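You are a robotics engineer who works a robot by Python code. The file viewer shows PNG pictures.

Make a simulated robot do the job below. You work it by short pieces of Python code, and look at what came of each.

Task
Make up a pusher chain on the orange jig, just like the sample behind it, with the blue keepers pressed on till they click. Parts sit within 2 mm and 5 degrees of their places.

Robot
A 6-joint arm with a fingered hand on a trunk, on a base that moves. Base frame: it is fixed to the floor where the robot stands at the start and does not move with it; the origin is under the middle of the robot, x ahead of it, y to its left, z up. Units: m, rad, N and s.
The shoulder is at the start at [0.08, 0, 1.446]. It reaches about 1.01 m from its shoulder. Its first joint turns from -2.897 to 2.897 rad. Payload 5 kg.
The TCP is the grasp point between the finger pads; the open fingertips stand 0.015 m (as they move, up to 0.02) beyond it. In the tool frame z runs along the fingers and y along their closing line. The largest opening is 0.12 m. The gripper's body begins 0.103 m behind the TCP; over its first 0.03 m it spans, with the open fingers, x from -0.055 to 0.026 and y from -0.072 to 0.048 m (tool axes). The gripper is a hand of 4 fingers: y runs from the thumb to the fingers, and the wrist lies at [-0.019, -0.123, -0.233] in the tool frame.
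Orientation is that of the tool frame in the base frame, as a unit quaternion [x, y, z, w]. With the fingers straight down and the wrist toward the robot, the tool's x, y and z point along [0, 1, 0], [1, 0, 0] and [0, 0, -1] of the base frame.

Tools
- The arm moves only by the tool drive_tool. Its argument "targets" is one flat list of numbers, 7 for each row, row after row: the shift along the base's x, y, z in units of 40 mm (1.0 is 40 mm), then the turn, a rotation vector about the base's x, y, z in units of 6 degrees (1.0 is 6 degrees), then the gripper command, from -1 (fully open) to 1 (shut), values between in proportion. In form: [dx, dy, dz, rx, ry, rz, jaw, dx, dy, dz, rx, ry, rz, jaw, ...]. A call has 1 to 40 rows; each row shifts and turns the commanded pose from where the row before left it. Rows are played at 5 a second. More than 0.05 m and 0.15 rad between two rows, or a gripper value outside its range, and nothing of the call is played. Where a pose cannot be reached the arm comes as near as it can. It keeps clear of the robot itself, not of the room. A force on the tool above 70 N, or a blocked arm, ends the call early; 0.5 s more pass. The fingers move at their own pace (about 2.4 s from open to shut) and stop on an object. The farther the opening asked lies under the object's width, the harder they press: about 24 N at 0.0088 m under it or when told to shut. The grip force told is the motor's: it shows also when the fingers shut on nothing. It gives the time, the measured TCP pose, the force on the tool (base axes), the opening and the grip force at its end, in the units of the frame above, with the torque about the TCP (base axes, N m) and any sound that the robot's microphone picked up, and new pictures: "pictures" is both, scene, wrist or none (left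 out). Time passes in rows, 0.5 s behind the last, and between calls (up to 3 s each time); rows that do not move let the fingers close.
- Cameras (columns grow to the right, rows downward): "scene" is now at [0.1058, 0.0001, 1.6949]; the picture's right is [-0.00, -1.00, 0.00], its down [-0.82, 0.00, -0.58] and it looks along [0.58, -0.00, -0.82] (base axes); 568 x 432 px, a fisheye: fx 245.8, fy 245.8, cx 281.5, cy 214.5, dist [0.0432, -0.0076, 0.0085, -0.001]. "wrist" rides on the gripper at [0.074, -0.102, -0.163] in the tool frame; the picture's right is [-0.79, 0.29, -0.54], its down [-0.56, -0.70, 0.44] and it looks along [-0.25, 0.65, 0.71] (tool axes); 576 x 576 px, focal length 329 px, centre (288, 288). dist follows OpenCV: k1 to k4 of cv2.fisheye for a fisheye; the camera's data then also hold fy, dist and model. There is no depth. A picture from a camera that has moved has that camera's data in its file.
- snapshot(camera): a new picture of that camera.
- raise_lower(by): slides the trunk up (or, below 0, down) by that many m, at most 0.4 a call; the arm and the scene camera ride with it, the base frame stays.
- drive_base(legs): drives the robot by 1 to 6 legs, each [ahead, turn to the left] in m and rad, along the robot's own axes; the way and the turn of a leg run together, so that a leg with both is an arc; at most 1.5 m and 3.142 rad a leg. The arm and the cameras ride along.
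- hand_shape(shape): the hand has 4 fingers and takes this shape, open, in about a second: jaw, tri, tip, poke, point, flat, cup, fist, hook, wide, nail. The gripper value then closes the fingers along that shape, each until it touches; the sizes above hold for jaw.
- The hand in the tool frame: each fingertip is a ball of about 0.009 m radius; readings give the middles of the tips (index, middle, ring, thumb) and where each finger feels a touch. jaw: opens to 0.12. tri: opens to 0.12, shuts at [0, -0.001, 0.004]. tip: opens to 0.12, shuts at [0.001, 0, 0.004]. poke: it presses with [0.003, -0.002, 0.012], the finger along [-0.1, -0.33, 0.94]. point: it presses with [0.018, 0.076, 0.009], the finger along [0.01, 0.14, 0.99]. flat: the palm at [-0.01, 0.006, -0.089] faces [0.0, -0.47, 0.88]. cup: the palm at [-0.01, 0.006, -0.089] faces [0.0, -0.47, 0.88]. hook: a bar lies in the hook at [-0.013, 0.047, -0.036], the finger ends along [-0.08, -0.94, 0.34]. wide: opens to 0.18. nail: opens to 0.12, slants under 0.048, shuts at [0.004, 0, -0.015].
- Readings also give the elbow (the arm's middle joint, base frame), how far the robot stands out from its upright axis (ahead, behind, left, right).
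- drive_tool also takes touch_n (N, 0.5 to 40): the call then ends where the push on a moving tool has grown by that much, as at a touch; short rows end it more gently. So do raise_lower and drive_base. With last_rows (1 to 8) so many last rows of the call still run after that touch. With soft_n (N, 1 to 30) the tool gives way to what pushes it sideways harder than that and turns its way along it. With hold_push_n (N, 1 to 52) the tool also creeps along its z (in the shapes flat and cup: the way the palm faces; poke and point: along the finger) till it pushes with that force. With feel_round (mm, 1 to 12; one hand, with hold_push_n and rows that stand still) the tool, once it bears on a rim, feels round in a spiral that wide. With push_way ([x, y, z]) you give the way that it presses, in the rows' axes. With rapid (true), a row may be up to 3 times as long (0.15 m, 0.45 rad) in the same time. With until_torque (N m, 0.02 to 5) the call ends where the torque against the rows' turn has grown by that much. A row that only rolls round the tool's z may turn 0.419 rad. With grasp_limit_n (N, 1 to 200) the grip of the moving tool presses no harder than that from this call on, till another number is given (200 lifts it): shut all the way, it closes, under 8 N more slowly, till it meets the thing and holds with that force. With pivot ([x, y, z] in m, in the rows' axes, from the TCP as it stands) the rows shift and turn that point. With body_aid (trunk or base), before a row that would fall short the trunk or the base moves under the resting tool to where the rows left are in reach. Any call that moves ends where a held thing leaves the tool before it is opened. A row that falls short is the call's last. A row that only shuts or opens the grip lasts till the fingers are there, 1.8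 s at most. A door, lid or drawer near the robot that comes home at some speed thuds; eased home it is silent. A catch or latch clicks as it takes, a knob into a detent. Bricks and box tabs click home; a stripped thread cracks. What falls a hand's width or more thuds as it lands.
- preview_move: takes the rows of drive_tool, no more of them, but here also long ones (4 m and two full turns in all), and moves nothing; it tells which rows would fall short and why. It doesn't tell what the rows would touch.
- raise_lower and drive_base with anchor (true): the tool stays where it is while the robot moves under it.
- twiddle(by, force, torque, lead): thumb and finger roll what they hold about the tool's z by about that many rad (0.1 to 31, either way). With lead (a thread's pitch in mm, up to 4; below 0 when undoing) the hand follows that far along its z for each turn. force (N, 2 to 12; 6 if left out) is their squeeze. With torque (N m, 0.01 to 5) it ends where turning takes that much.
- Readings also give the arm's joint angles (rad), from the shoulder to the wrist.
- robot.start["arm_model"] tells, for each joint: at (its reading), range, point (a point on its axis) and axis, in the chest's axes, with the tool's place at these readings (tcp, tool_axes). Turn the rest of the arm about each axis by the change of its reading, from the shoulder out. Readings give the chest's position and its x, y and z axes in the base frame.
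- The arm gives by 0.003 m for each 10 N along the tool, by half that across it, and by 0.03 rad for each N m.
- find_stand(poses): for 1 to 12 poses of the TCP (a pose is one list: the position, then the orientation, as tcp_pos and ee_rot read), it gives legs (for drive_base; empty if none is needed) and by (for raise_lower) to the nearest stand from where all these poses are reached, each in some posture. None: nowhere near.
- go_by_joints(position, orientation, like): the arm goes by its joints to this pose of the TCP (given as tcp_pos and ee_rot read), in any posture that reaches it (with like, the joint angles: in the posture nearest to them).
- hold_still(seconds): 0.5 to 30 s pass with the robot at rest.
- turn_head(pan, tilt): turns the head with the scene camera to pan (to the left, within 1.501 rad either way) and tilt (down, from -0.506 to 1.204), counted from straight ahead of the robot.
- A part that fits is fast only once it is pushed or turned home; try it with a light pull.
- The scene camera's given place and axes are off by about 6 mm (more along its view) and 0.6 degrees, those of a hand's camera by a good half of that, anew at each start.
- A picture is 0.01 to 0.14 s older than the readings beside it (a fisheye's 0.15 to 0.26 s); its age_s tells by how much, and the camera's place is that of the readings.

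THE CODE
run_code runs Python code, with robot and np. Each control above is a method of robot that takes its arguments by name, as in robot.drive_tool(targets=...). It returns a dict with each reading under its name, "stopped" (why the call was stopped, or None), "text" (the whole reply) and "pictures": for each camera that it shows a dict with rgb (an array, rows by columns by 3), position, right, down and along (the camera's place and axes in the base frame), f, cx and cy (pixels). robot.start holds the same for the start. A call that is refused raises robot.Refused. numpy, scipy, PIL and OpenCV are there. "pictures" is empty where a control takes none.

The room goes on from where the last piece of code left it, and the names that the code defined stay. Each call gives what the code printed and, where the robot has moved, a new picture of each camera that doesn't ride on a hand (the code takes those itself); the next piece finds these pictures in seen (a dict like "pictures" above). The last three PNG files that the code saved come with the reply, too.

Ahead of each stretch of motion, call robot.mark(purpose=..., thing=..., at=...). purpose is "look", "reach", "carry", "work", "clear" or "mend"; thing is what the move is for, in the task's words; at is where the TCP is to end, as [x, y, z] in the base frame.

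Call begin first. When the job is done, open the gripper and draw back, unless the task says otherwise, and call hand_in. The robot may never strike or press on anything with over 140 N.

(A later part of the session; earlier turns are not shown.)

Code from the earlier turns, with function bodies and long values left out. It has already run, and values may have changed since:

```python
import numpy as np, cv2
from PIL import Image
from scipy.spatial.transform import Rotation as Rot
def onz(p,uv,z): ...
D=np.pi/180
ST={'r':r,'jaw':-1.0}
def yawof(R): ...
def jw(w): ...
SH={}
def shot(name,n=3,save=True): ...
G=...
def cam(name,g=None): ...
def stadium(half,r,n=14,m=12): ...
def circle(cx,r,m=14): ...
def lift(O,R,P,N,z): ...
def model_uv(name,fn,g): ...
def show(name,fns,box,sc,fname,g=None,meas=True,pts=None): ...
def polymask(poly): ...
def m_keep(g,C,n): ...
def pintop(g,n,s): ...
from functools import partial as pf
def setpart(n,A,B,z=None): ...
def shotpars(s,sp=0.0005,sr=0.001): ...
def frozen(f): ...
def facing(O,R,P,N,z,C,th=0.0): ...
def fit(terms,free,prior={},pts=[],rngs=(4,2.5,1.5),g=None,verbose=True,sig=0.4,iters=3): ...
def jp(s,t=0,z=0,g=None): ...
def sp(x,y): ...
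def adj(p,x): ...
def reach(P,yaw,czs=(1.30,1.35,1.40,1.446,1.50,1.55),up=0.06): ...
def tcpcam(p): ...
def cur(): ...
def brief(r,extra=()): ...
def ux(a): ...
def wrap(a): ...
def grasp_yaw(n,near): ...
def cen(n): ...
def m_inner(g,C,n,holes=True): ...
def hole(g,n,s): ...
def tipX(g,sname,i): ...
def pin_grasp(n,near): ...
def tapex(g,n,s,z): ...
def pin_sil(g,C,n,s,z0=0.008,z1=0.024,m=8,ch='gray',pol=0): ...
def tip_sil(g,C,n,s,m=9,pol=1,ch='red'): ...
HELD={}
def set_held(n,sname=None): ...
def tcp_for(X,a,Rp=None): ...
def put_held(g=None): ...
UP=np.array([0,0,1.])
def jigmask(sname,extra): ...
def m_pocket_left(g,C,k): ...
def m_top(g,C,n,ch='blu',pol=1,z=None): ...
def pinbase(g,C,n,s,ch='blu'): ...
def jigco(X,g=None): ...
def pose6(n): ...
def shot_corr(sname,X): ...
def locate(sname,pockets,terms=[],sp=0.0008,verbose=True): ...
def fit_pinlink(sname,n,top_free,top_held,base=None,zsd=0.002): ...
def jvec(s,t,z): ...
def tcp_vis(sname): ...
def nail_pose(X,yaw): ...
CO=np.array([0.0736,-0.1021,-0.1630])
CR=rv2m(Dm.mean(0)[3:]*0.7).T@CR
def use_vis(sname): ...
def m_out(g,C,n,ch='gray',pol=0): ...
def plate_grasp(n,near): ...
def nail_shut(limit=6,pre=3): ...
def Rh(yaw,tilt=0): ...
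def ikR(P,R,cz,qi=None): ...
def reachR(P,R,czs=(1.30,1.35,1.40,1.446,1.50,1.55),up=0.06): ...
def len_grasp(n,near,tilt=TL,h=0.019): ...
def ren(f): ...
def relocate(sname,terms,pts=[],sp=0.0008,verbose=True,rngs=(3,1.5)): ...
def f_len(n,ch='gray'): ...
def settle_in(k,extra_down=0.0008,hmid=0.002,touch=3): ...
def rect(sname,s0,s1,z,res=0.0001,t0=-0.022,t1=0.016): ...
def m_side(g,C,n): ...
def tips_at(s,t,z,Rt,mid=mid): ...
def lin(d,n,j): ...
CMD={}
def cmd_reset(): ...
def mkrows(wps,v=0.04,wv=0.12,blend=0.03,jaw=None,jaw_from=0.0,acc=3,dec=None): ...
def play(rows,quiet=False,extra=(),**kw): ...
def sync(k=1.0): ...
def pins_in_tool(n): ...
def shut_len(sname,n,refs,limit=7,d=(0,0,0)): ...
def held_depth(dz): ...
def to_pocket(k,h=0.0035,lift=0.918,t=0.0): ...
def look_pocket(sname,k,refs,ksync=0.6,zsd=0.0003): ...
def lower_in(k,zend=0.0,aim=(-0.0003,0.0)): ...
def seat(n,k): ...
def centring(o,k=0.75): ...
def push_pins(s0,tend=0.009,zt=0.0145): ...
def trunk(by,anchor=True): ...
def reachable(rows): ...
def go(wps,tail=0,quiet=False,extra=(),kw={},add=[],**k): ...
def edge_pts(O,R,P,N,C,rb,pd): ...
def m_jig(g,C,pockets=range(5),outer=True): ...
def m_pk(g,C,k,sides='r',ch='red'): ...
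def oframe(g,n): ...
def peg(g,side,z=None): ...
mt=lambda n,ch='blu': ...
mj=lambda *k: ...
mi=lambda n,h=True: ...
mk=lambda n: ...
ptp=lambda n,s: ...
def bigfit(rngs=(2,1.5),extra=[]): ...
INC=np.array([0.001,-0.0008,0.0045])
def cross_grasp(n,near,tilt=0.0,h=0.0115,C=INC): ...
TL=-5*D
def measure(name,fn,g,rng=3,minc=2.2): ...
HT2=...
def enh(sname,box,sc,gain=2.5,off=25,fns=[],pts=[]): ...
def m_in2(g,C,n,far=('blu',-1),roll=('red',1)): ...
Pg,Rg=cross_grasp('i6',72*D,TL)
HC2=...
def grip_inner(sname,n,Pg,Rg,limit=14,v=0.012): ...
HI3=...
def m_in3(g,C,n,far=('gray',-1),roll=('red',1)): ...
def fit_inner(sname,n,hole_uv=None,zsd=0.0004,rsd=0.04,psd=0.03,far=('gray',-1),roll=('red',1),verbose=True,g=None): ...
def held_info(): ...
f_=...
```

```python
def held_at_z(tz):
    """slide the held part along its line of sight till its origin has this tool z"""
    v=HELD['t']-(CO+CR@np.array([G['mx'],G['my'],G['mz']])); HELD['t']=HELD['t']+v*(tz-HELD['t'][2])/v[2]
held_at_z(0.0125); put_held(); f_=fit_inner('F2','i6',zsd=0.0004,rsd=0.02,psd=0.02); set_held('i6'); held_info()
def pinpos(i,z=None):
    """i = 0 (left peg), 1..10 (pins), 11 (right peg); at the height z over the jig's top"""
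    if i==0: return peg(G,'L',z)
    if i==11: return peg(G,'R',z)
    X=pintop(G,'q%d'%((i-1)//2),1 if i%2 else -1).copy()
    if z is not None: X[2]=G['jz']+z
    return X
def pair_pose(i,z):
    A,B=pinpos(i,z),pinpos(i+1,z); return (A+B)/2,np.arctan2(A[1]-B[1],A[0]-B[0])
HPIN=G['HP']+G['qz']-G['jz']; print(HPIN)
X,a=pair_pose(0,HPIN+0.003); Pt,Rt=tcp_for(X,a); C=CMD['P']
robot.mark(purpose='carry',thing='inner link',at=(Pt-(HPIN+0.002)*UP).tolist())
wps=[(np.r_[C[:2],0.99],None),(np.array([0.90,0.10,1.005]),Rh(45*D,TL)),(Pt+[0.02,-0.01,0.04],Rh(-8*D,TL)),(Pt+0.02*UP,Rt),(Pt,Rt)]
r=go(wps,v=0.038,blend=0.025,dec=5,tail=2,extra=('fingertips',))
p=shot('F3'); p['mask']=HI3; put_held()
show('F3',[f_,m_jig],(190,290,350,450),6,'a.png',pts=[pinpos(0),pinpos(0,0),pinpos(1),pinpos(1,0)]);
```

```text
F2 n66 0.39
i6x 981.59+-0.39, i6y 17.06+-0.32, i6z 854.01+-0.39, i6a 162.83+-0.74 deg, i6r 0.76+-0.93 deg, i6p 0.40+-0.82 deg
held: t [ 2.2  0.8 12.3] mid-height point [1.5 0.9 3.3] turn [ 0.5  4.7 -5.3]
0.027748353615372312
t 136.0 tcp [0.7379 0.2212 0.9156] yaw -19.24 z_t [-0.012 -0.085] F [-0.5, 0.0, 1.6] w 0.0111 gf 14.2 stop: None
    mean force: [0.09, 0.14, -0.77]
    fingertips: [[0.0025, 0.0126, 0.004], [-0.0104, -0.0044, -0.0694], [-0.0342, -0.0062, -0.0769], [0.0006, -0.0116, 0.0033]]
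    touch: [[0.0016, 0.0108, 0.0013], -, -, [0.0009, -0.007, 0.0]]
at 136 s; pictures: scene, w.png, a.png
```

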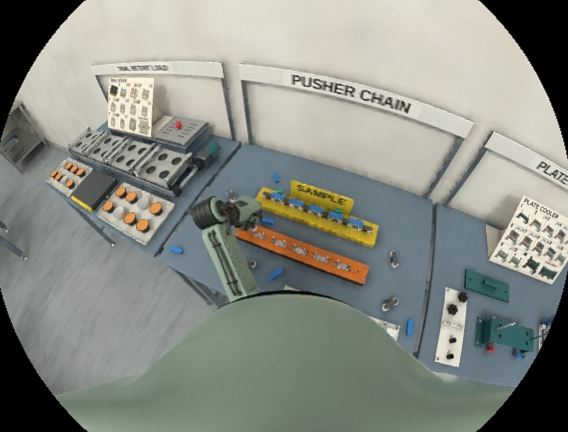

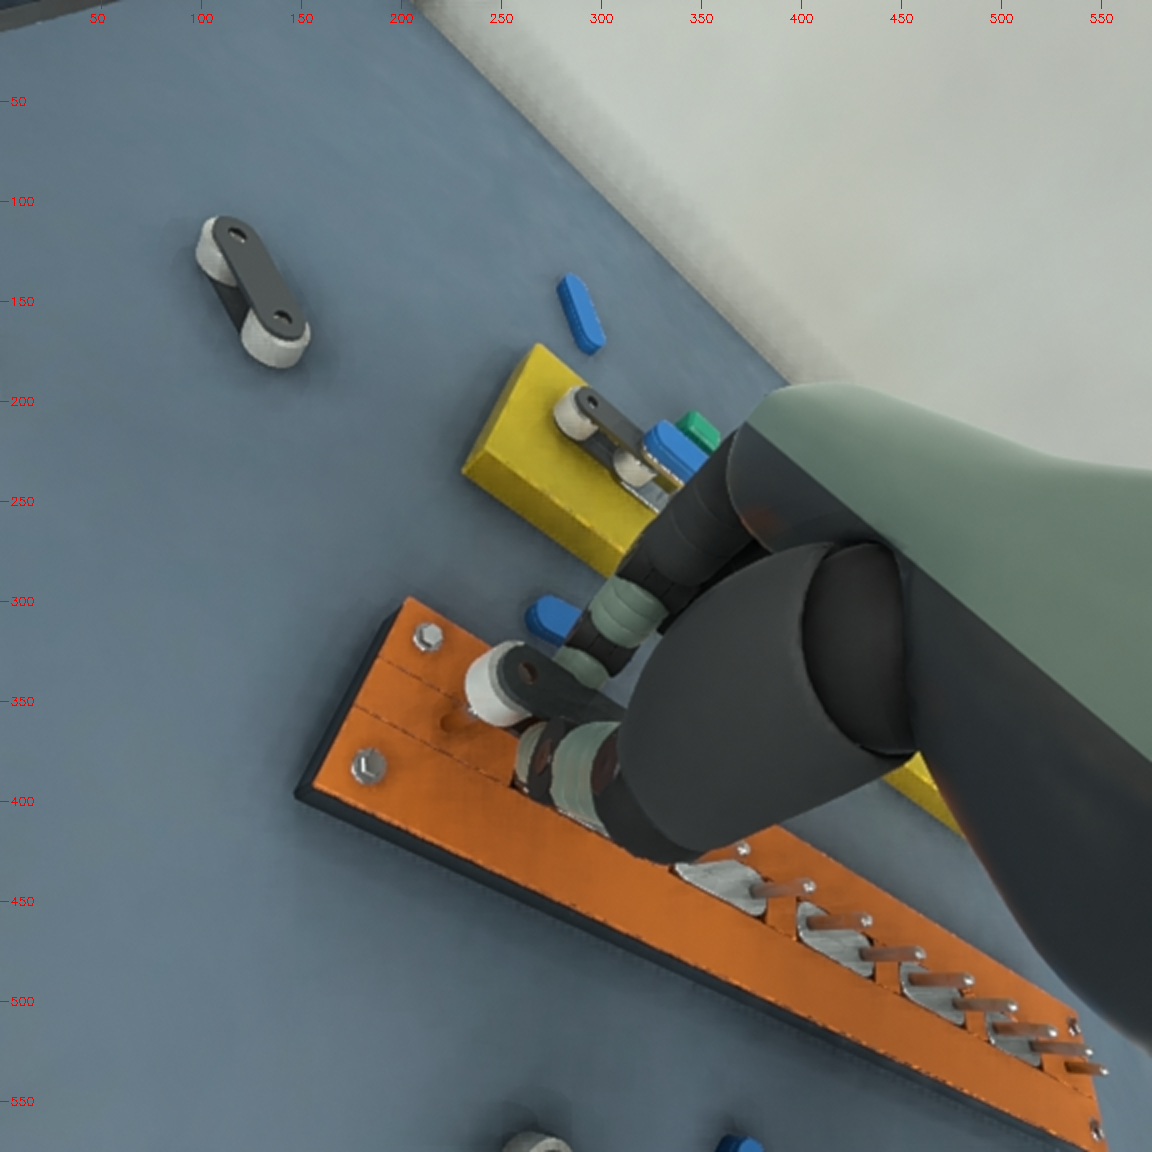

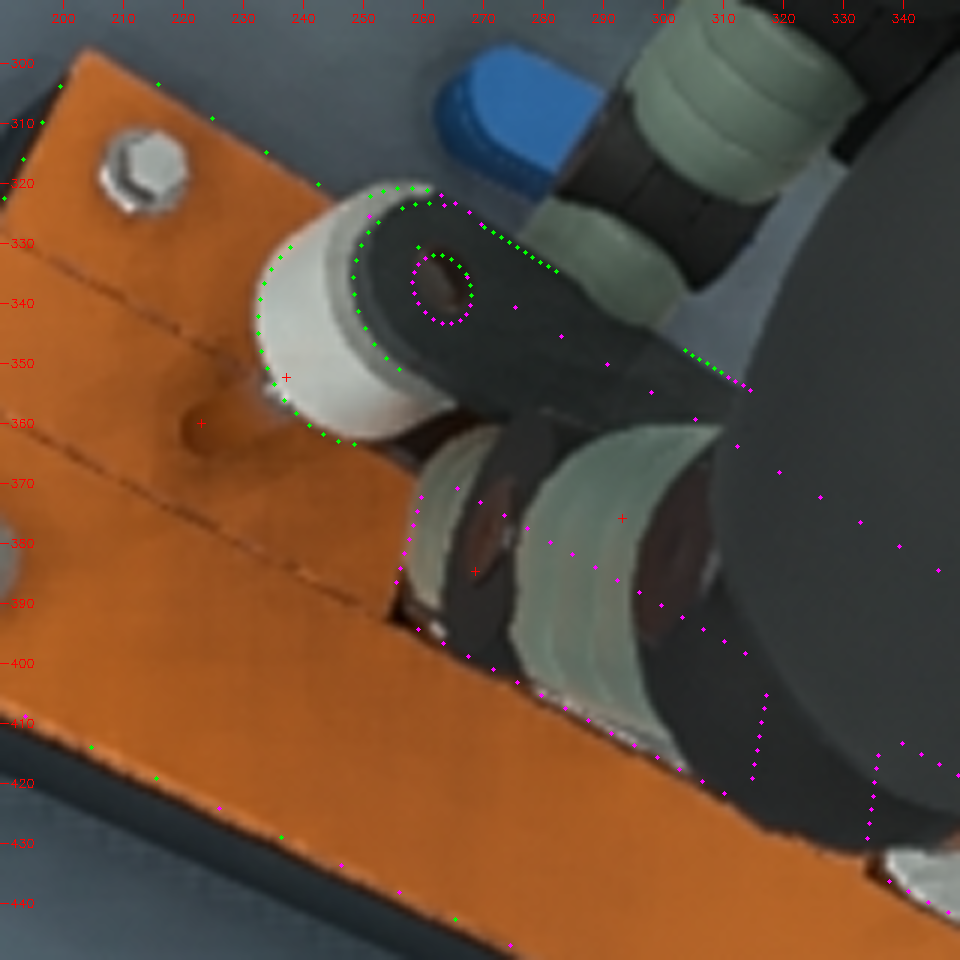

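```python
def hand_mask(poly,*more):
    m=polymask(poly) if not isinstance(poly,np.ndarray) else poly.copy()
    for q in more: m|=polymask(q)
    return m
HELDZONE=[(228,335),(245,316),(268,316),(320,345),(320,365),(262,372),(240,368),(228,352)]
def shot_env(sname,env,mask,zone=None,sp=0.0006,k=0.6,pts=[],verbose=True):
    p=SH[sname]; p['mask']=hand_mask(mask,zone) if zone else mask
    relocate(sname,env,pts,sp=sp,verbose=verbose); sync(k); p['mask']=mask
def hole_offsets(n,i,z=0.0):
    O,R=oframe(G,n); o=[]
    for s,k in ((1,i),(-1,i+1)):
        X=O+R@[s*0.01905,0,z]; o.append(jigco(X)-jigco(pinpos(k,0)))
    o=np.array(o); print('holes off the pins (s,t) and height, mm: left',(o[0]*1e3).round(2),'right',(o[1]*1e3).round(2),'roll %.1f pitch %.1f'%(G[n+'r']/D,G[n+'p']/D)); return o
shot_env('F3',[mj(),mt('q1'),mt('q2'),mt('q3'),mi('i1'),mk('k1')],HI3,HELDZONE)
put_held(); hole_offsets('i6',0)
f_=fit_inner('F3','i6',zsd=0.0003,rsd=0.02,psd=0.02,roll=('blu',1)); set_held('i6'); held_info(); o=hole_offsets('i6',0)
show('F3',[f_,mj(),mt('q1'),mt('q2'),mt('q3')],(140,290,576,576),2.8,'a.png',pts=[pinpos(i) for i in range(12)]);
```

```text
F3 n116 0.19 | F3 n29 0.20 | F3 n46 0.30 | F3 n42 0.44 | F3 n62 0.17 | F3 n52 0.11
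F3_0 0.98+-0.19, F3_1 0.03+-0.19, F3_2 -0.32+-0.22, F3_3 -0.52+-0.62, F3_4 0.45+-0.64, F3_5 0.61+-0.42
   seen - commanded (mm, mrad) [ 1.3  0.8 -0.7] [-5.1 -3.1  6.2]
holes off the pins (s,t) and height, mm: left [ 0.72 -0.93 29.98] right [ 1.44 -1.16 30.14] roll -0.2 pitch 0.2
F3 n61 0.23
i6x 740.35+-0.29, i6y 222.51+-0.33, i6z 902.91+-0.29, i6a 74.69+-0.70 deg, i6r -0.40+-0.86 deg, i6p 0.06+-0.77 deg
held: t [ 2.8  0.8 12.2] mid-height point [2.  0.9 3.2] turn [ 0.4  4.8 -3.9]
holes off the pins (s,t) and height, mm: left [ 1.27 -1.43 30.11] right [ 1.99 -0.73 30.15] roll -0.4 pitch 0.1
at 136 s; pictures: a.png
```

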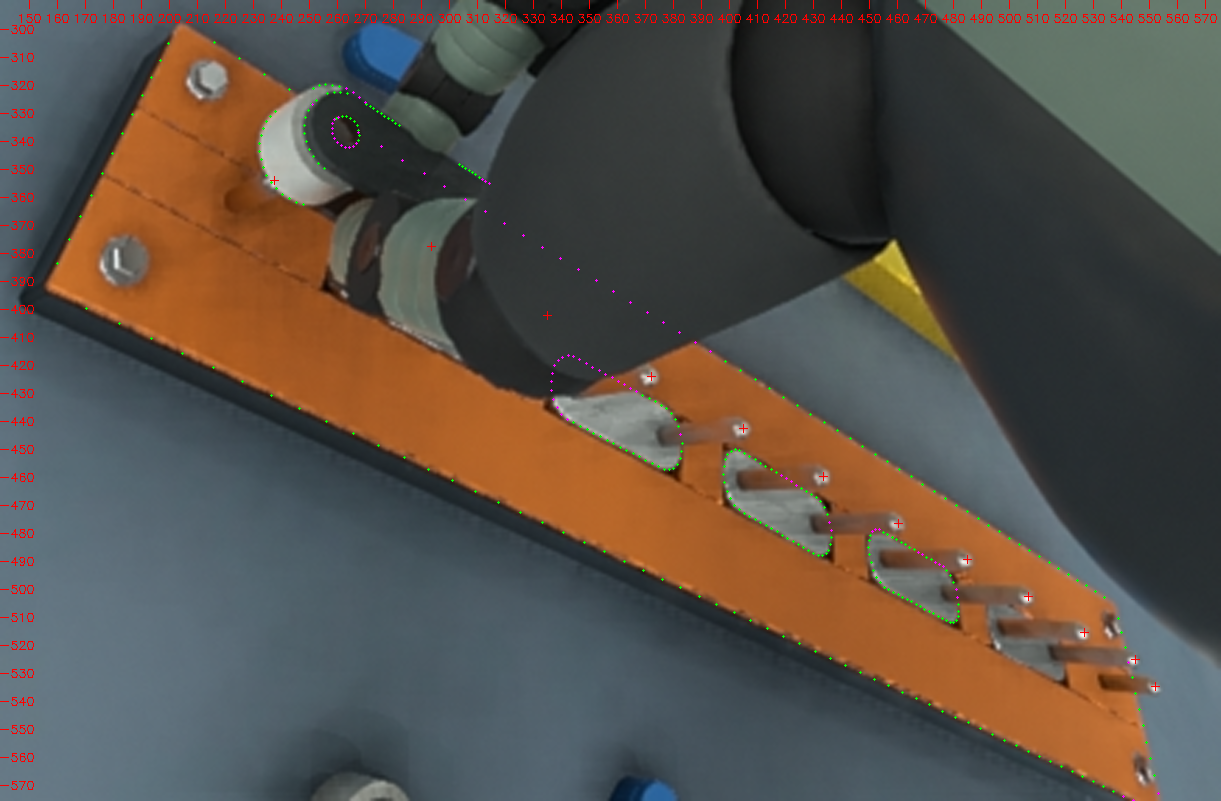

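```python
def align_down(o,z_now,z_end,touch=2.5,v=0.002,zc=None,dang=None):
    """o: hole offsets; shift the link so that they vanish, then go down to z_end"""
    n=HELD['n']; P,R=cur(); m=o.mean(0); da=-(o[0,1]-o[1,1])/0.0381 if dang is None else dang
    O=oframe(G,n)[0]; dR=Rot.from_rotvec([0,0,da]); Pt=O+jvec(-m[0],-m[1],0)+dR.apply(P-O); Rt=dR*CMD['R']
    zc=z_now if zc is None else zc
    return go([(Pt+(zc-z_now)*UP,Rt),(Pt+(z_end-z_now)*UP,Rt)],v=v,wv=0.015,acc=1,blend=0.0004,kw=dict(touch_n=touch),extra=('fingertips',))
o2=o.copy(); o2[:,:2]=np.array([[1.0,-1.2],[1.7,-0.95]])*1e-3
r=align_down(o2,o[:,2].mean(),HPIN-0.004)
p=shot('F4',save=False); shot_env('F4',[mj(),mt('q1'),mt('q2'),mt('q3'),mi('i1'),mk('k1')],HI3,HELDZONE,k=0.4)
put_held(); hole_offsets('i6',0)
f_=fit_inner('F4','i6',zsd=0.0003,rsd=0.05,psd=0.1,roll=('blu',1)); o=hole_offsets('i6',0)
show('F4',[f_],(190,290,350,450),6,'a.png',pts=[pinpos(0),pinpos(0,0),pinpos(1),pinpos(1,0)]);
```

```text
t 137.2 tcp [0.7379 0.2195 0.9085] yaw -19.31 z_t [-0.014 -0.084] F [-0.2, -0.1, 0.1] w 0.0121 gf 13.8 stop: None
    fingertips: [[0.0025, 0.0126, 0.004], [-0.0102, -0.0029, -0.0693], [-0.0325, -0.0052, -0.0787], [0.0003, -0.0118, 0.0025]]
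    touch: [[0.0019, 0.0103, 0.0012], -, -, [0.0002, -0.0069, -0.0006]]
F4 n112 0.17 | F4 n28 0.20 | F4 n49 0.27 | F4 n42 0.42 | F4 n63 0.18 | F4 n52 0.21
F4_0 -0.23+-0.18, F4_1 0.89+-0.18, F4_2 -0.40+-0.22, F4_3 -0.61+-0.60, F4_4 -0.03+-0.64, F4_5 1.50+-0.42
   seen - commanded (mm, mrad) [ 0.3  0.2 -0.7] [-1.7  0.  -4.4]
holes off the pins (s,t) and height, mm: left [ 0.22 -0.63 23.  ] right [ 0.94  0.08 23.04] roll -0.3 pitch 0.1
F4 n60 0.19
i6x 739.82+-0.36, i6y 222.18+-0.38, i6z 895.86+-0.29, i6a 72.12+-0.86 deg, i6r -0.50+-1.21 deg, i6p -0.09+-1.03 deg
holes off the pins (s,t) and height, mm: left [ 0.79 -1.86 23.11] right [ 1.56  0.55 23.05] roll -0.5 pitch -0.1
at 137 s; pictures: scene, a.png
```

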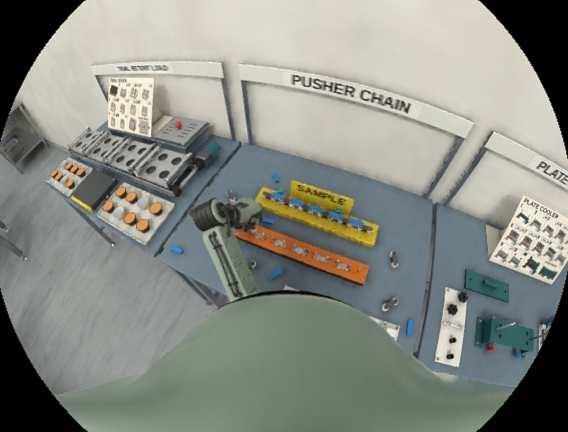

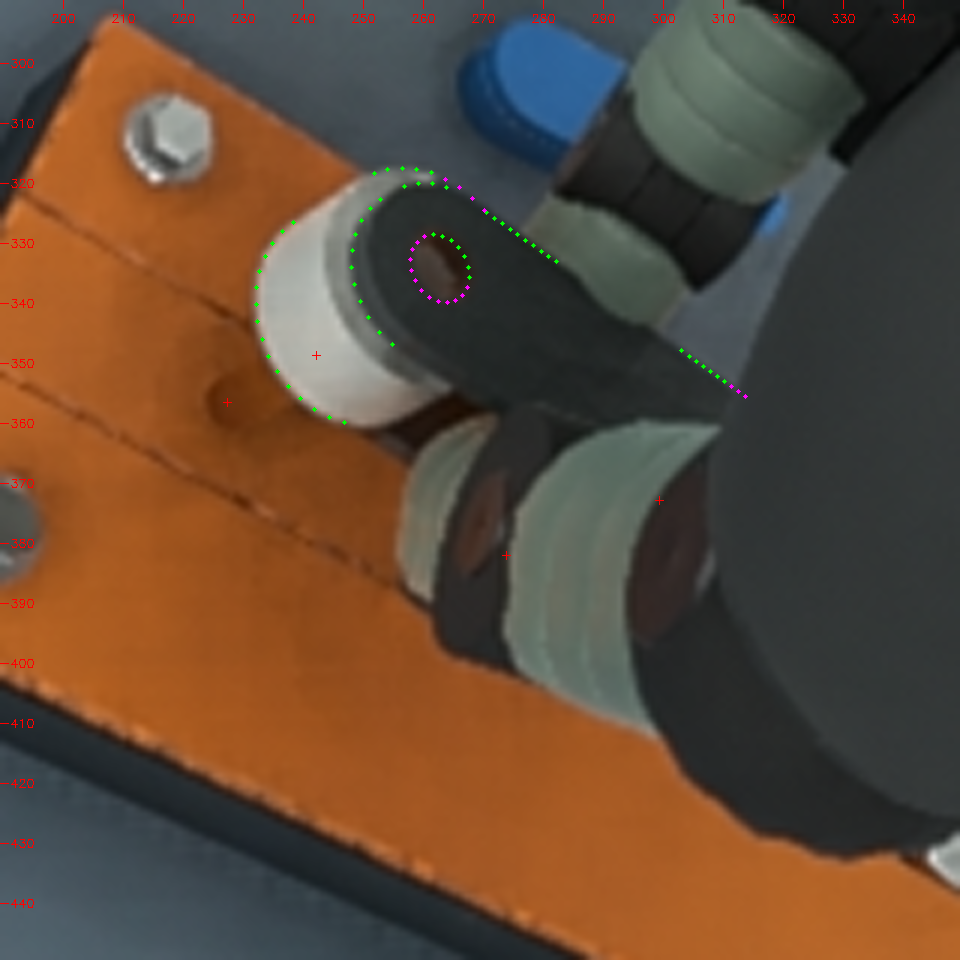

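```python
p=shot('F5'); p['mask']=HI3
print(cur()[0], CMD['P'], ST['r']['force'] if 'force' in ST['r'] else ST['r'].keys())
```

```text
[0.7378 0.2204 0.9082] [0.7376 0.2202 0.9086] dict_keys(['stopped', 'text', 'clock', 'tcp_pos', 'ee_rot', 'contact_force', 'moment', 'grip_width', 'gripper_force', 'shape', 'fingertips', 'touch', 'joint angles', 'elbow', "joints allow a turn about the tool's z of", 'trunk travel left (down, up)', 'robot x, y, heading', 'stands out', 'chest position', 'chest axes', 'head pan, tilt', 'pictures'])
at 137 s; pictures: w.png
```

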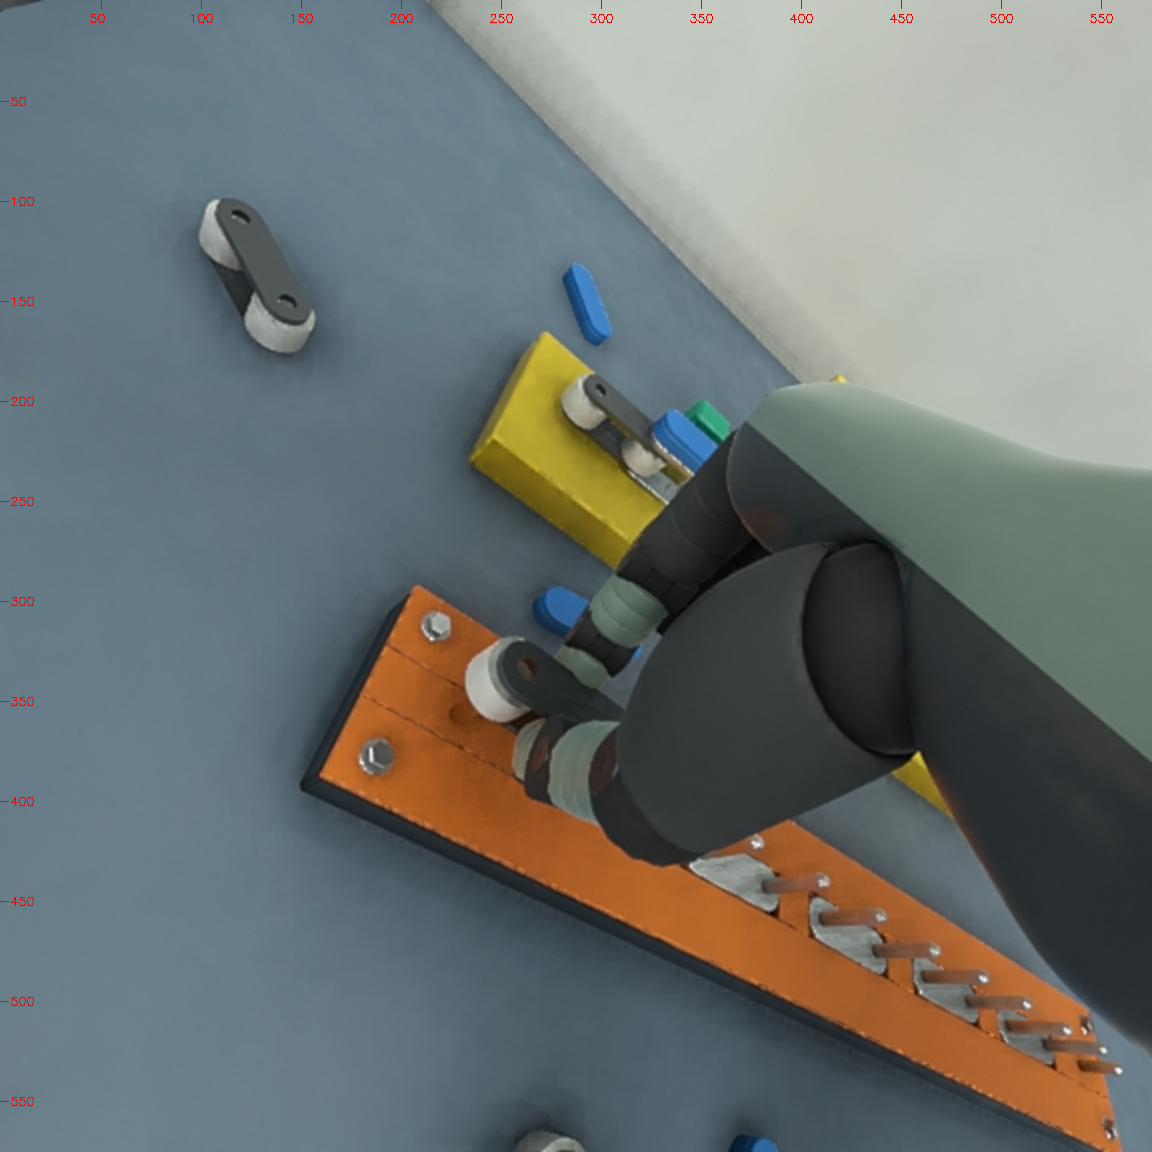

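```python
print({k:round(v*1e3,2) for k,v in G.items() if not any(k.startswith(s+'_') for s in SH) and k[0] not in 'qik' })
shot_env('F5',[mj(),mt('q2'),mt('q3'),mi('i1'),mk('k1')],HI3,HELDZONE,k=0)
f=fit_inner('F5','i6',roll=('blu',1))
o=hole_offsets('i6',0)
pts=[pinpos(0,0),pinpos(0,0.0185),pinpos(1,0.0277)]+[jp(G['gLs']+0.003*np.cos(a),G['gLt']+0.003*np.sin(a),0) for a in np.arange(0,6.28,0.785)]
a=enh('F5',(210,300,320,400),9,1.6,10,[f],pts); Image.fromarray(a).save('a.png')
print(ST['r']['contact_force'],ST['r']['moment'])
```

```text
{'mx': np.float64(0.75), 'my': np.float64(-0.39), 'mz': np.float64(5.18), 'rx': np.float64(-1.33), 'ry': np.float64(2.45), 'rz': np.float64(1.44), 'f': 329200.0, 'pitch': 38.1, 'zb': np.float64(850.21), 'jx': np.float64(689.56), 'jy': np.float64(37.16), 'ja': np.float64(1309.99), 'jz': np.float64(872.78), 'PL': np.float64(56.46), 'PW': np.float64(18.05), 'PD': np.float64(0.97), 'JW': np.float64(70.06), 'JL': np.float64(480.2), 'W': np.float64(17.51), 'T': 2.4, 'HP': np.float64(30.08), 'RP': 3.0, 'HI': np.float64(18.13), 'RR': np.float64(11.0), 'RH': np.float64(3.33), 'HK': np.float64(9.06), 'WK': np.float64(17.11), 'p2x': np.float64(688.9), 'p2y': np.float64(36.79), 'p2a': np.float64(1290.2), 'p1x': np.float64(708.69), 'p1y': np.float64(109.28), 'p1a': np.float64(1314.52), 'p3x': np.float64(669.71), 'p3y': np.float64(-37.34), 'p3a': np.float64(1310.82), 'p4x': np.float64(649.89), 'p4y': np.float64(-109.82), 'p4a': np.float64(1337.1), 'p5x': np.float64(728.21), 'p5y': np.float64(182.82), 'p5a': np.float64(1308.66), 'RG': np.float64(0.31), 'HT': np.float64(29.07), 'RT': np.float64(3.63), 'p4z': np.float64(871.23), 'p4r': 0.0, 'p4p': 0.0, 'HP0': np.float64(28.97), 'p3Bx': np.float64(647.52), 'p3By': np.float64(319.03), 'p3Ba': np.float64(11.7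), 'p3Ax': np.float64(632.62), 'p3Ay': np.float64(326.8), 'p3Aa': np.float64(23.08), 'p3z': np.float64(871.23), 'p3r': 0.0, 'p3p': 0.0, 'p2z': np.float64(871.23), 'p2r': 0.0, 'p2p': 0.0, 'p1z': np.float64(871.23), 'p1r': 0.0, 'p1p': 0.0, 'p5z': np.float64(871.23), 'p5r': 0.0, 'p5p': 0.0, 'rb': np.float64(0.57), 'PD2': np.float64(2.93), 'p1Ax': np.float64(988.08), 'p1Ay': np.float64(296.66), 'p1Aa': np.float64(-1705.36), 'p2Ax': np.float64(707.13), 'p2Ay': np.float64(392.04), 'p2Aa': np.float64(-1702.06), 'gLs': np.float64(209.96), 'gLt': np.float64(0.03), 'gRs': np.float64(-210.12), 'gRt': np.float64(-0.15), 'HG': np.float64(18.54)}
F5 n112 0.14 | F5 n50 0.29 | F5 n44 0.42 | F5 n63 0.17 | F5 n52 0.19
F5_0 -0.24+-0.19, F5_1 0.89+-0.18, F5_2 -0.42+-0.23, F5_3 -0.61+-0.61, F5_4 -0.06+-0.65, F5_5 1.51+-0.42
   seen - commanded (mm, mrad) [ 0.2  0.1 -0.4] [-1.  -0.  -2.6]
F5 n60 0.19
i6x 739.75+-0.37, i6y 222.24+-0.36, i6z 895.97+-0.39, i6a 72.08+-0.78 deg, i6r -0.53+-1.15 deg, i6p -0.08+-0.89 deg
holes off the pins (s,t) and height, mm: left [ 0.83 -1.78 23.21] right [ 1.6   0.65 23.16] roll -0.5 pitch -0.1
[-0.2, -0.1, 0.1] [-0.01, -0.03, 0.0]
at 137 s; pictures: a.png
```

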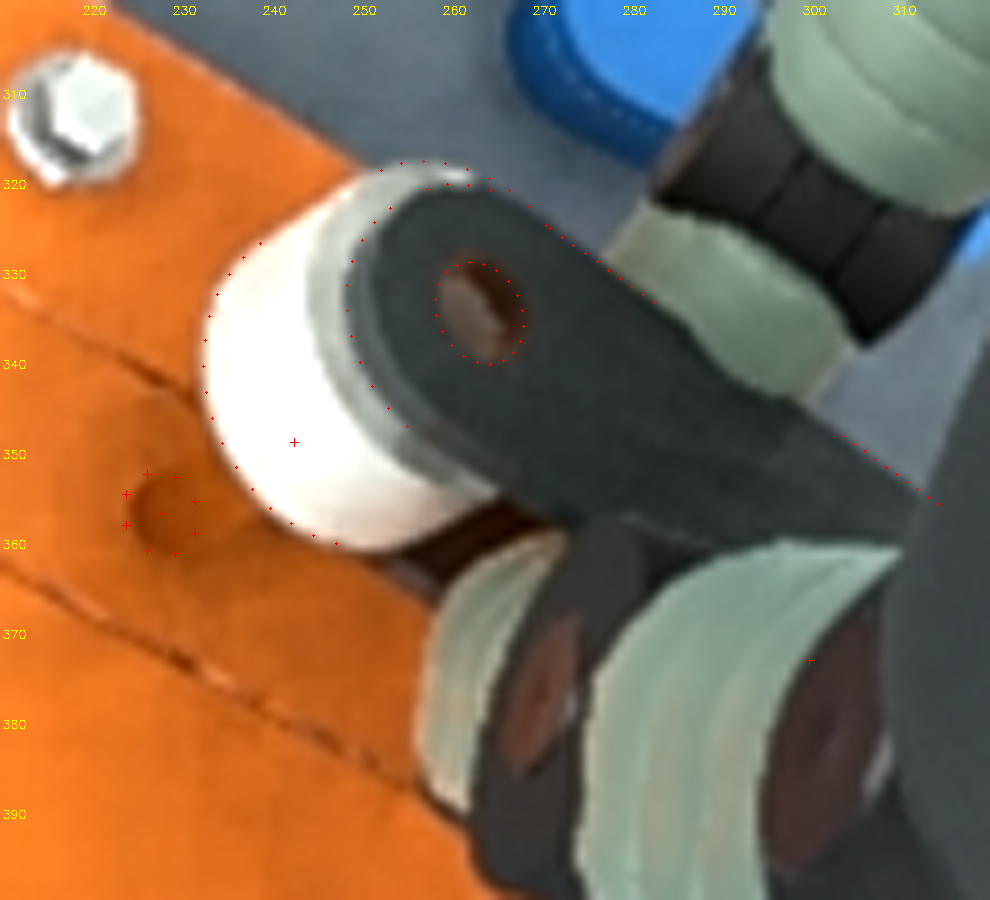

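```python
set_held('i6'); held_info()
o=np.array([[0.0008,-0.0018,0.0232],[0.0008,0.0003,0.0232]])
robot.mark(purpose='carry',thing='inner link',at=[float(x) for x in cur()[0]-0.02*UP])
r=align_down(o,0.0232,0.0125,touch=3.0,v=0.002,zc=0.0215)
p=shot('F6',save=False); p['mask']=HI3
shot_env('F6',[mj(),mt('q2'),mt('q3'),mi('i1'),mk('k1')],HI3,HELDZONE,k=0)
put_held(); f=fit_inner('F6','i6',roll=('blu',1)); o=hole_offsets('i6',0)
a=enh('F6',(210,300,320,400),9,1.6,10,[f],[pinpos(0,0),pinpos(0,0.0185)]); Image.fromarray(a).save('a.png')
```

```text
held: t [ 3.4  1.  12. ] mid-height point [2.6 1.1 3. ] turn [ 0.3  4.9 -1.3]
t 139.5 tcp [0.7382 0.2195 0.8971] yaw -16.15 z_t [-0.008 -0.087] F [-0.1, -0.7, -0.3] w 0.012 gf 14.0 stop: None
    fingertips: [[0.0025, 0.0126, 0.004], [-0.0102, -0.0029, -0.0693], [-0.0325, -0.0052, -0.0787], [0.0003, -0.0118, 0.0025]]
    touch: [[0.0022, 0.0109, 0.001], -, -, [0.0005, -0.0066, 0.0003]]
F6 n104 0.13 | F6 n49 0.24 | F6 n47 0.34 | F6 n63 0.17 | F6 n52 0.18
F6_0 -1.28+-0.18, F6_1 0.66+-0.18, F6_2 0.55+-0.22, F6_3 -0.90+-0.59, F6_4 -0.15+-0.63, F6_5 -0.17+-0.44
   seen - commanded (mm, mrad) [-0.   0.3  0.3] [-3.3 -1.1 -4.3]
F6 n63 0.21
i6x 738.62+-0.37, i6y 221.86+-0.36, i6z 885.66+-0.39, i6a 74.90+-0.78 deg, i6r -0.63+-1.13 deg, i6p -0.12+-0.88 deg
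holes off the pins (s,t) and height, mm: left [ 0.19  0.14 12.92] right [ 0.91  0.7  12.84] roll -0.6 pitch -0.1
at 140 s; pictures: scene, a.png
```

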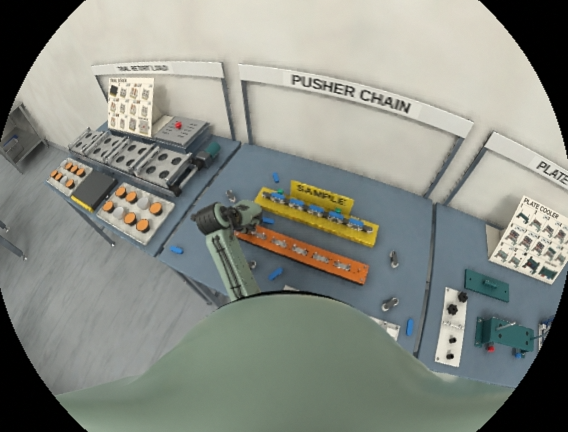

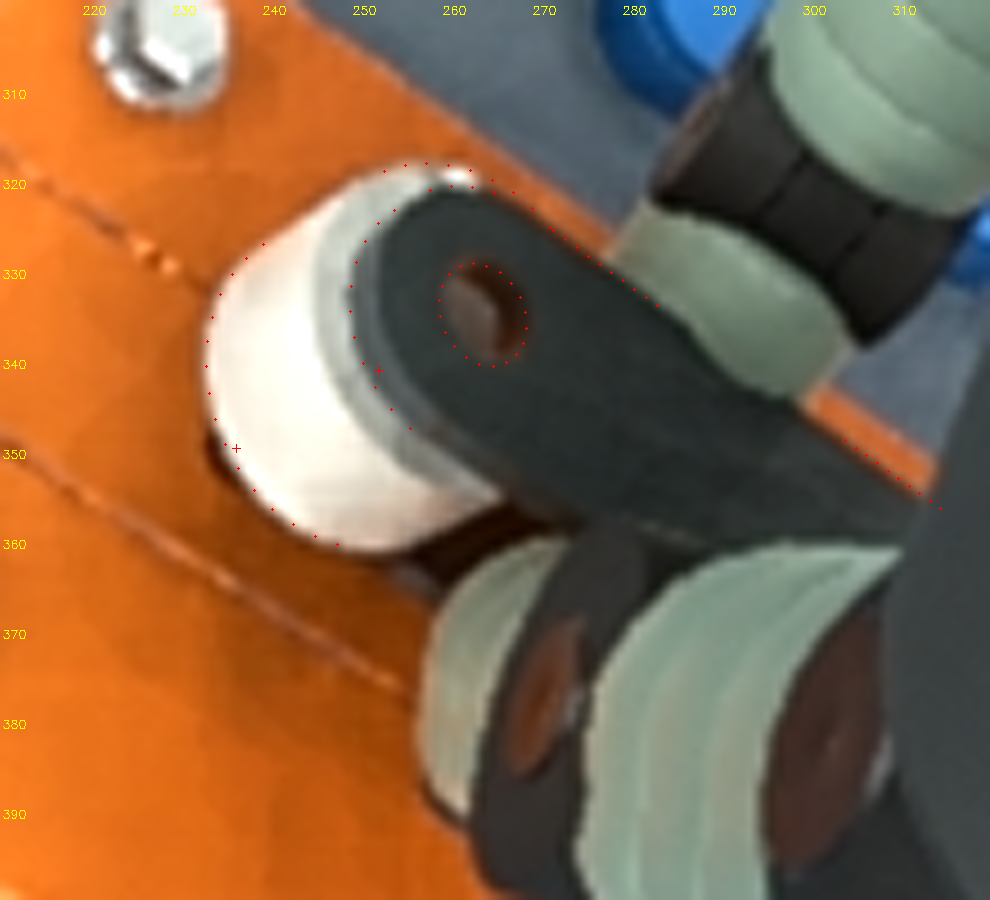

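```python
for k in list(SH)[-16:]: print(k,SH[k].get('w'),SH[k].get('tcp'),[m for m in ('HT','HT2','HI3','HC2') if SH[k].get('mask') is globals()[m]])
P,R=cur()
r=go([(CMD['P']-0.0102*UP,None)],v=0.003,acc=1,kw=dict(touch_n=3.0),extra=('fingertips',))
print(INC, TL)
```

```text
D7 0.0202 [0.6904 0.1178 0.9033] ['HT']
E1 0.0547 [1.024  0.0658 0.9101] []
E2 0.052 [1.0272 0.0704 0.8899] []
E3 0.052 [1.0275 0.069  0.8911] []
E4 0.052 [1.0294 0.0693 0.8724] []
E5 0.0382 [1.0292 0.07   0.872 ] []
E6 0.0377 [0.7257 0.1836 0.8984] []
E7 0.0377 [0.7281 0.1849 0.8968] []
E8 0.0377 [0.7275 0.1844 0.8918] []
E9 0.051 [0.7275 0.1844 0.8919] []
F1 0.0336 [0.9814 0.0169 0.9019] ['HT2']
F2 0.0117 [0.9824 0.0172 0.8672] ['HI3']
F3 0.0111 [0.7379 0.2212 0.9156] ['HI3']
F4 0.0121 [0.7379 0.2195 0.9085] ['HI3']
F5 0.0121 [0.7378 0.2204 0.9082] ['HI3']
F6 0.012 [0.7382 0.2195 0.8971] ['HI3']
t 141.2 tcp [0.7373 0.2202 0.8893] yaw -16.14 z_t [-0.007 -0.086] F [1.0, -0.3, 0.2] w 0.011 gf 13.9 stop: stopped in row 4: the force on the tool changed by as much as was asked; the commanded pose now lies on the row's line, as far along as the tool got
    fingertips: [[0.0025, 0.0126, 0.004], [-0.0102, -0.0029, -0.0693], [-0.0325, -0.0052, -0.0787], [0.0003, -0.0118, 0.0025]]
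    touch: [[0.0029, 0.0097, 0.0021], -, -, [0.0008, -0.0076, -0.0001]]
    stopped in row 4: the force on the tool changed by as much as was asked; the commanded pose now lies on the row's line, as far along as the tool got
[ 0.001  -0.0008  0.0045] -0.08726646259971647
at 141 s; pictures: scene
```

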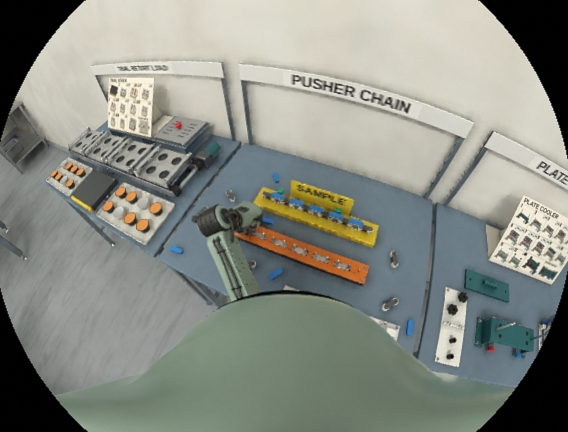

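```python
p=shot('F7',save=False); p['mask']=HI3
shot_env('F7',[mj(),mt('q2'),mt('q3'),mi('i1'),mk('k1')],HI3,HELDZONE,k=0)
put_held(); f=fit_inner('F7','i6',roll=('blu',1)); o=hole_offsets('i6',0)
a=enh('F7',(210,300,320,400),9,1.6,10,[f],[pinpos(0,0),pinpos(0,0.0185)]); Image.fromarray(a).save('a.png')
print(ST['r']['text'])
```

```text
F7 n100 0.17 | F7 n47 0.21 | F7 n47 0.33 | F7 n61 0.22 | F7 n52 0.11
F7_0 -0.14+-0.17, F7_1 0.33+-0.18, F7_2 -0.62+-0.21, F7_3 -1.35+-0.61, F7_4 0.96+-0.61, F7_5 -0.29+-0.46
   seen - commanded (mm, mrad) [-0.3  0.1 -0.5] [-1.4  1.  -0.3]
F7 n66 0.26
i6x 738.73+-0.37, i6y 221.84+-0.36, i6z 876.73+-0.38, i6a 75.49+-0.78 deg, i6r -0.55+-1.10 deg, i6p 0.18+-0.85 deg
holes off the pins (s,t) and height, mm: left [0.21 0.23 3.89] right [0.92 0.4  4.01] roll -0.5 pitch 0.2
clock: 141.2
tcp_pos: [0.7359, 0.2203, 0.8874]
ee_rot: [0.798, 0.601, -0.03, 0.032]
contact_force: [1.0, -0.3, 0.2]
moment: [0.01, 0.01, -0.01]
grip_width: 0.011
gripper_force: 13.9
shape: tip
fingertips: [[0.0025, 0.0126, 0.004], [-0.0102, -0.0029, -0.0693], [-0.0325, -0.0052, -0.0787], [0.0003, -0.0118, 0.0025]]
touch: [[0.0029, 0.0097, 0.0021], -, -, [0.0008, -0.0076, -0.0001]]
joint angles: [-0.454, 0.126, 0.0, 1.993, -0.552, -1.695, 0.67]
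elbow: [0.3591, 0.0776, 0.976]
joints allow a turn about the tool's z of: [0.698, -2.094]
trunk travel left (down, up): [-0.655, 0.185]
robot x, y, heading: [0.2088, 0.0163, 0.149]
stands out: [0.609, 0.296, 0.338, 0.338]
chest position: [0.2073, 0.0163, 1.3754]
chest axes: [[0.9883, 0.1525, 0.0], [-0.1525, 0.9883, 0.0], [0.0, 0.0, 1.0]]
head pan, tilt: [-0.003, 0.956]
stopped in row 4: the force on the tool changed by as much as was asked; the commanded pose now lies on the row's line, as far along as the tool got
at 141 s; pictures: a.png
```

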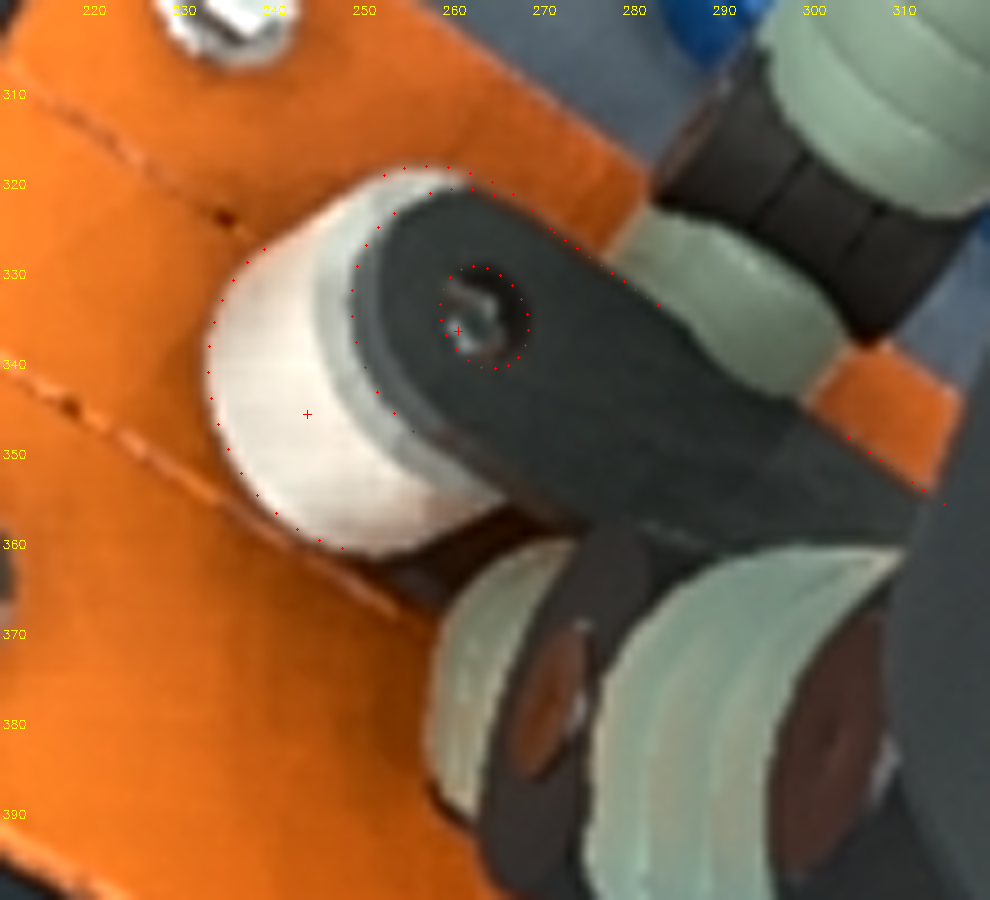

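```python
JO=jw(0.036)
def release(dz=-0.001,j=JO,thing='inner link'):
    robot.mark(purpose='clear',thing=thing,at=[float(x) for x in CMD['P']+0.04*UP])
    rows=([[0,0,dz/0.04,0,0,0,ST['jaw']]] if dz else [])+[[0]*6+[j]]
    return play(rows)
release(-0.0012)
Pg,Rg=cross_grasp('i1',-50*D,TL); print(Pg,yawof(Rg)/D,reachR(Pg,Rg))
P0=CMD['P'].copy()
robot.mark(purpose='reach',thing='inner link',at=[float(x) for x in Pg])
r=go([(P0+0.045*UP,None),(Pg+0.06*UP+0.3*(P0-Pg)*[1,1,0],Rg),(Pg+0.032*UP,Rg)],v=0.03,wv=0.12,blend=0.02,dec=5,tail=2)
p=shot('G1'); p['mask']=HT2
```

```text
t 143.9 tcp [0.736  0.2208 0.8889] yaw -16.17 z_t [-0.012 -0.084] F [-3.1, 1.4, 4.0] w 0.036 gf 0.1 stop: None
    touch: [[0.0053, 0.0247, 0.015], -, -, [-0.0012, -0.0319, 0.0156]]
[0.8994 0.3377 0.8663] -50.233465301860974  1.30: 0.10 1.35: 0.19 1.40: 0.29 1.45:----- 1.50:----- 1.55:-----
t 147.0 tcp [0.8987 0.3378 0.898 ] yaw -49.94 z_t [-0.069 -0.049] F [-0.8, 0.2, -0.9] w 0.0359 gf 0.1 stop: None
    mean force: [-0.39, 0.08, -0.12]
at 147 s; pictures: scene, w.png
```

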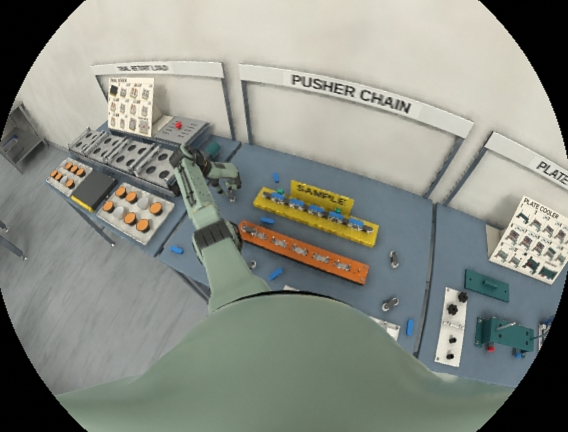

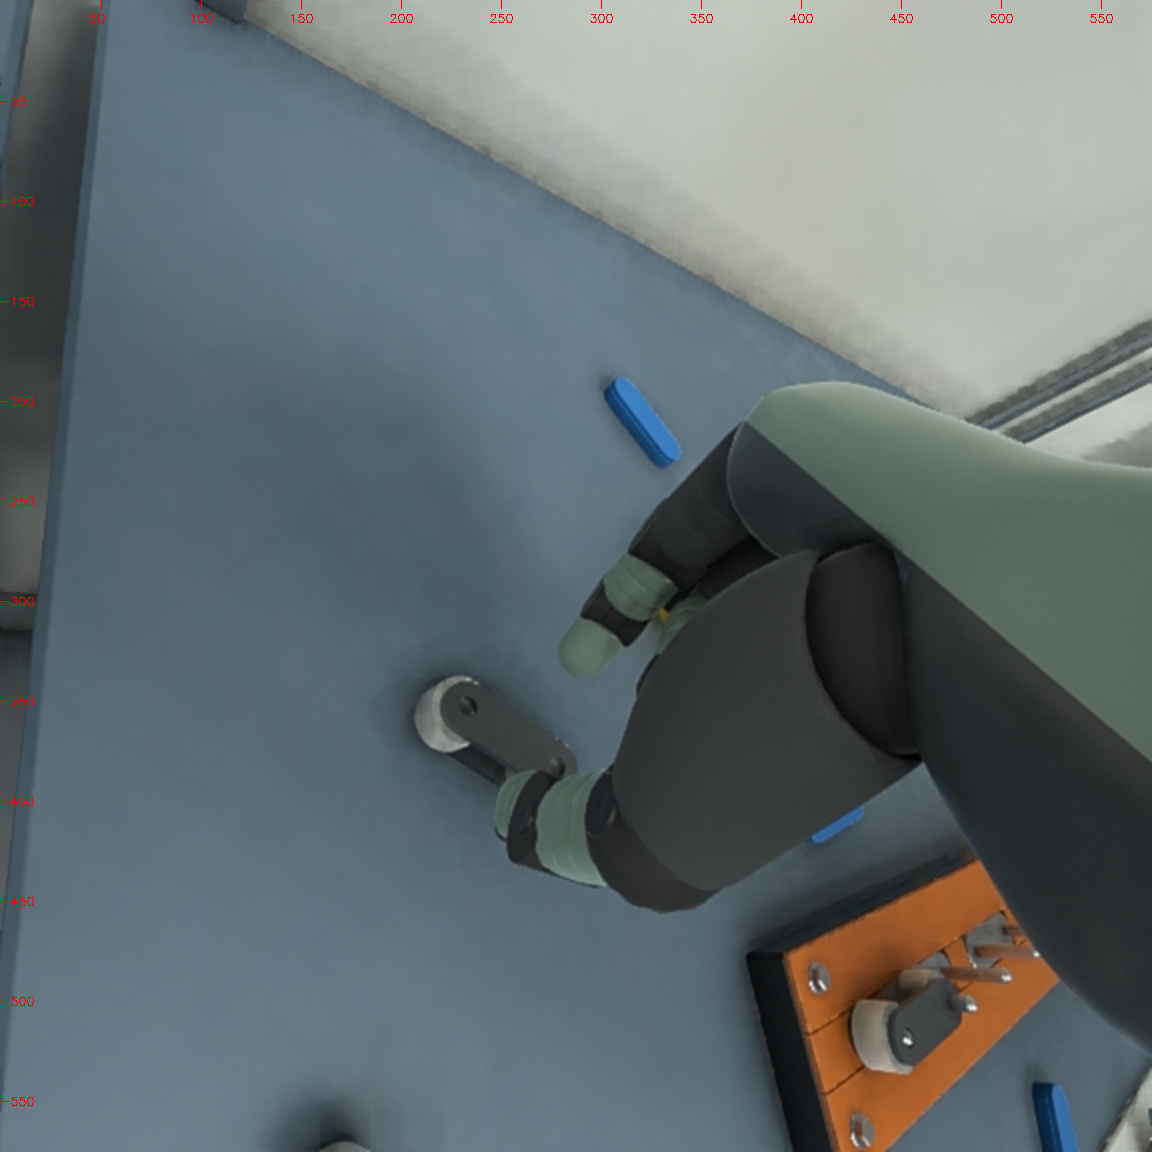

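```python
X,a=pair_pose(0,0); G.update(i6x=X[0],i6y=X[1],i6z=G['jz'],i6a=a,i6r=0.,i6p=0.)
shot_env('G1',[mj(),mi('i6'),mk('k1'),mk('k4'),mi('i1')],HT2,k=0.6)
fit([('G1',mi('i6'))],['i6x','i6y','i6a','i6z'],{'i6z':(G['jz'],0.002)},rngs=(2,1.5)); hole_offsets('i6',0)
print(cen('i1'),G['i1a']/D)
fit([('G1',mi('i1'))],['i1x','i1y','i1a'],{},rngs=(2,1.5))
a=show('G1',[mi('i1')],(190,320,310,420),6,None); b=show('G1',[mi('i6'),mj(),mk('k4')],(410,460,530,560),6,None); Image.fromarray(np.hstack([a,b])).save('a.png')
```

```text
G1 n52 0.27 | G1 n60 0.59 | G1 n52 0.16 | G1 n25 0.30 | G1 n44 0.31
G1_0 0.37+-0.21, G1_1 0.46+-0.18, G1_2 -0.37+-0.29, G1_3 -1.15+-0.85, G1_4 0.10+-0.54, G1_5 0.03+-0.59
   seen - commanded (mm, mrad) [-0.3  0.4 -0.4] [6.3 2.1 4.8]
G1 n61 0.24
i6x 738.86+-0.84, i6y 220.74+-1.25, i6a 75.97+-0.35 deg, i6z 872.88+-0.90
holes off the pins (s,t) and height, mm: left [-0.82 -0.02  0.1 ] right [-0.1  -0.17  0.1 ] roll 0.0 pitch 0.0
[0.8993 0.3387 0.8502] 39.766534698139026
G1 n45 0.25
i1x 899.42+-0.17, i1y 338.56+-0.18, i1a 40.39+-0.60 deg
at 147 s; pictures: a.png
```

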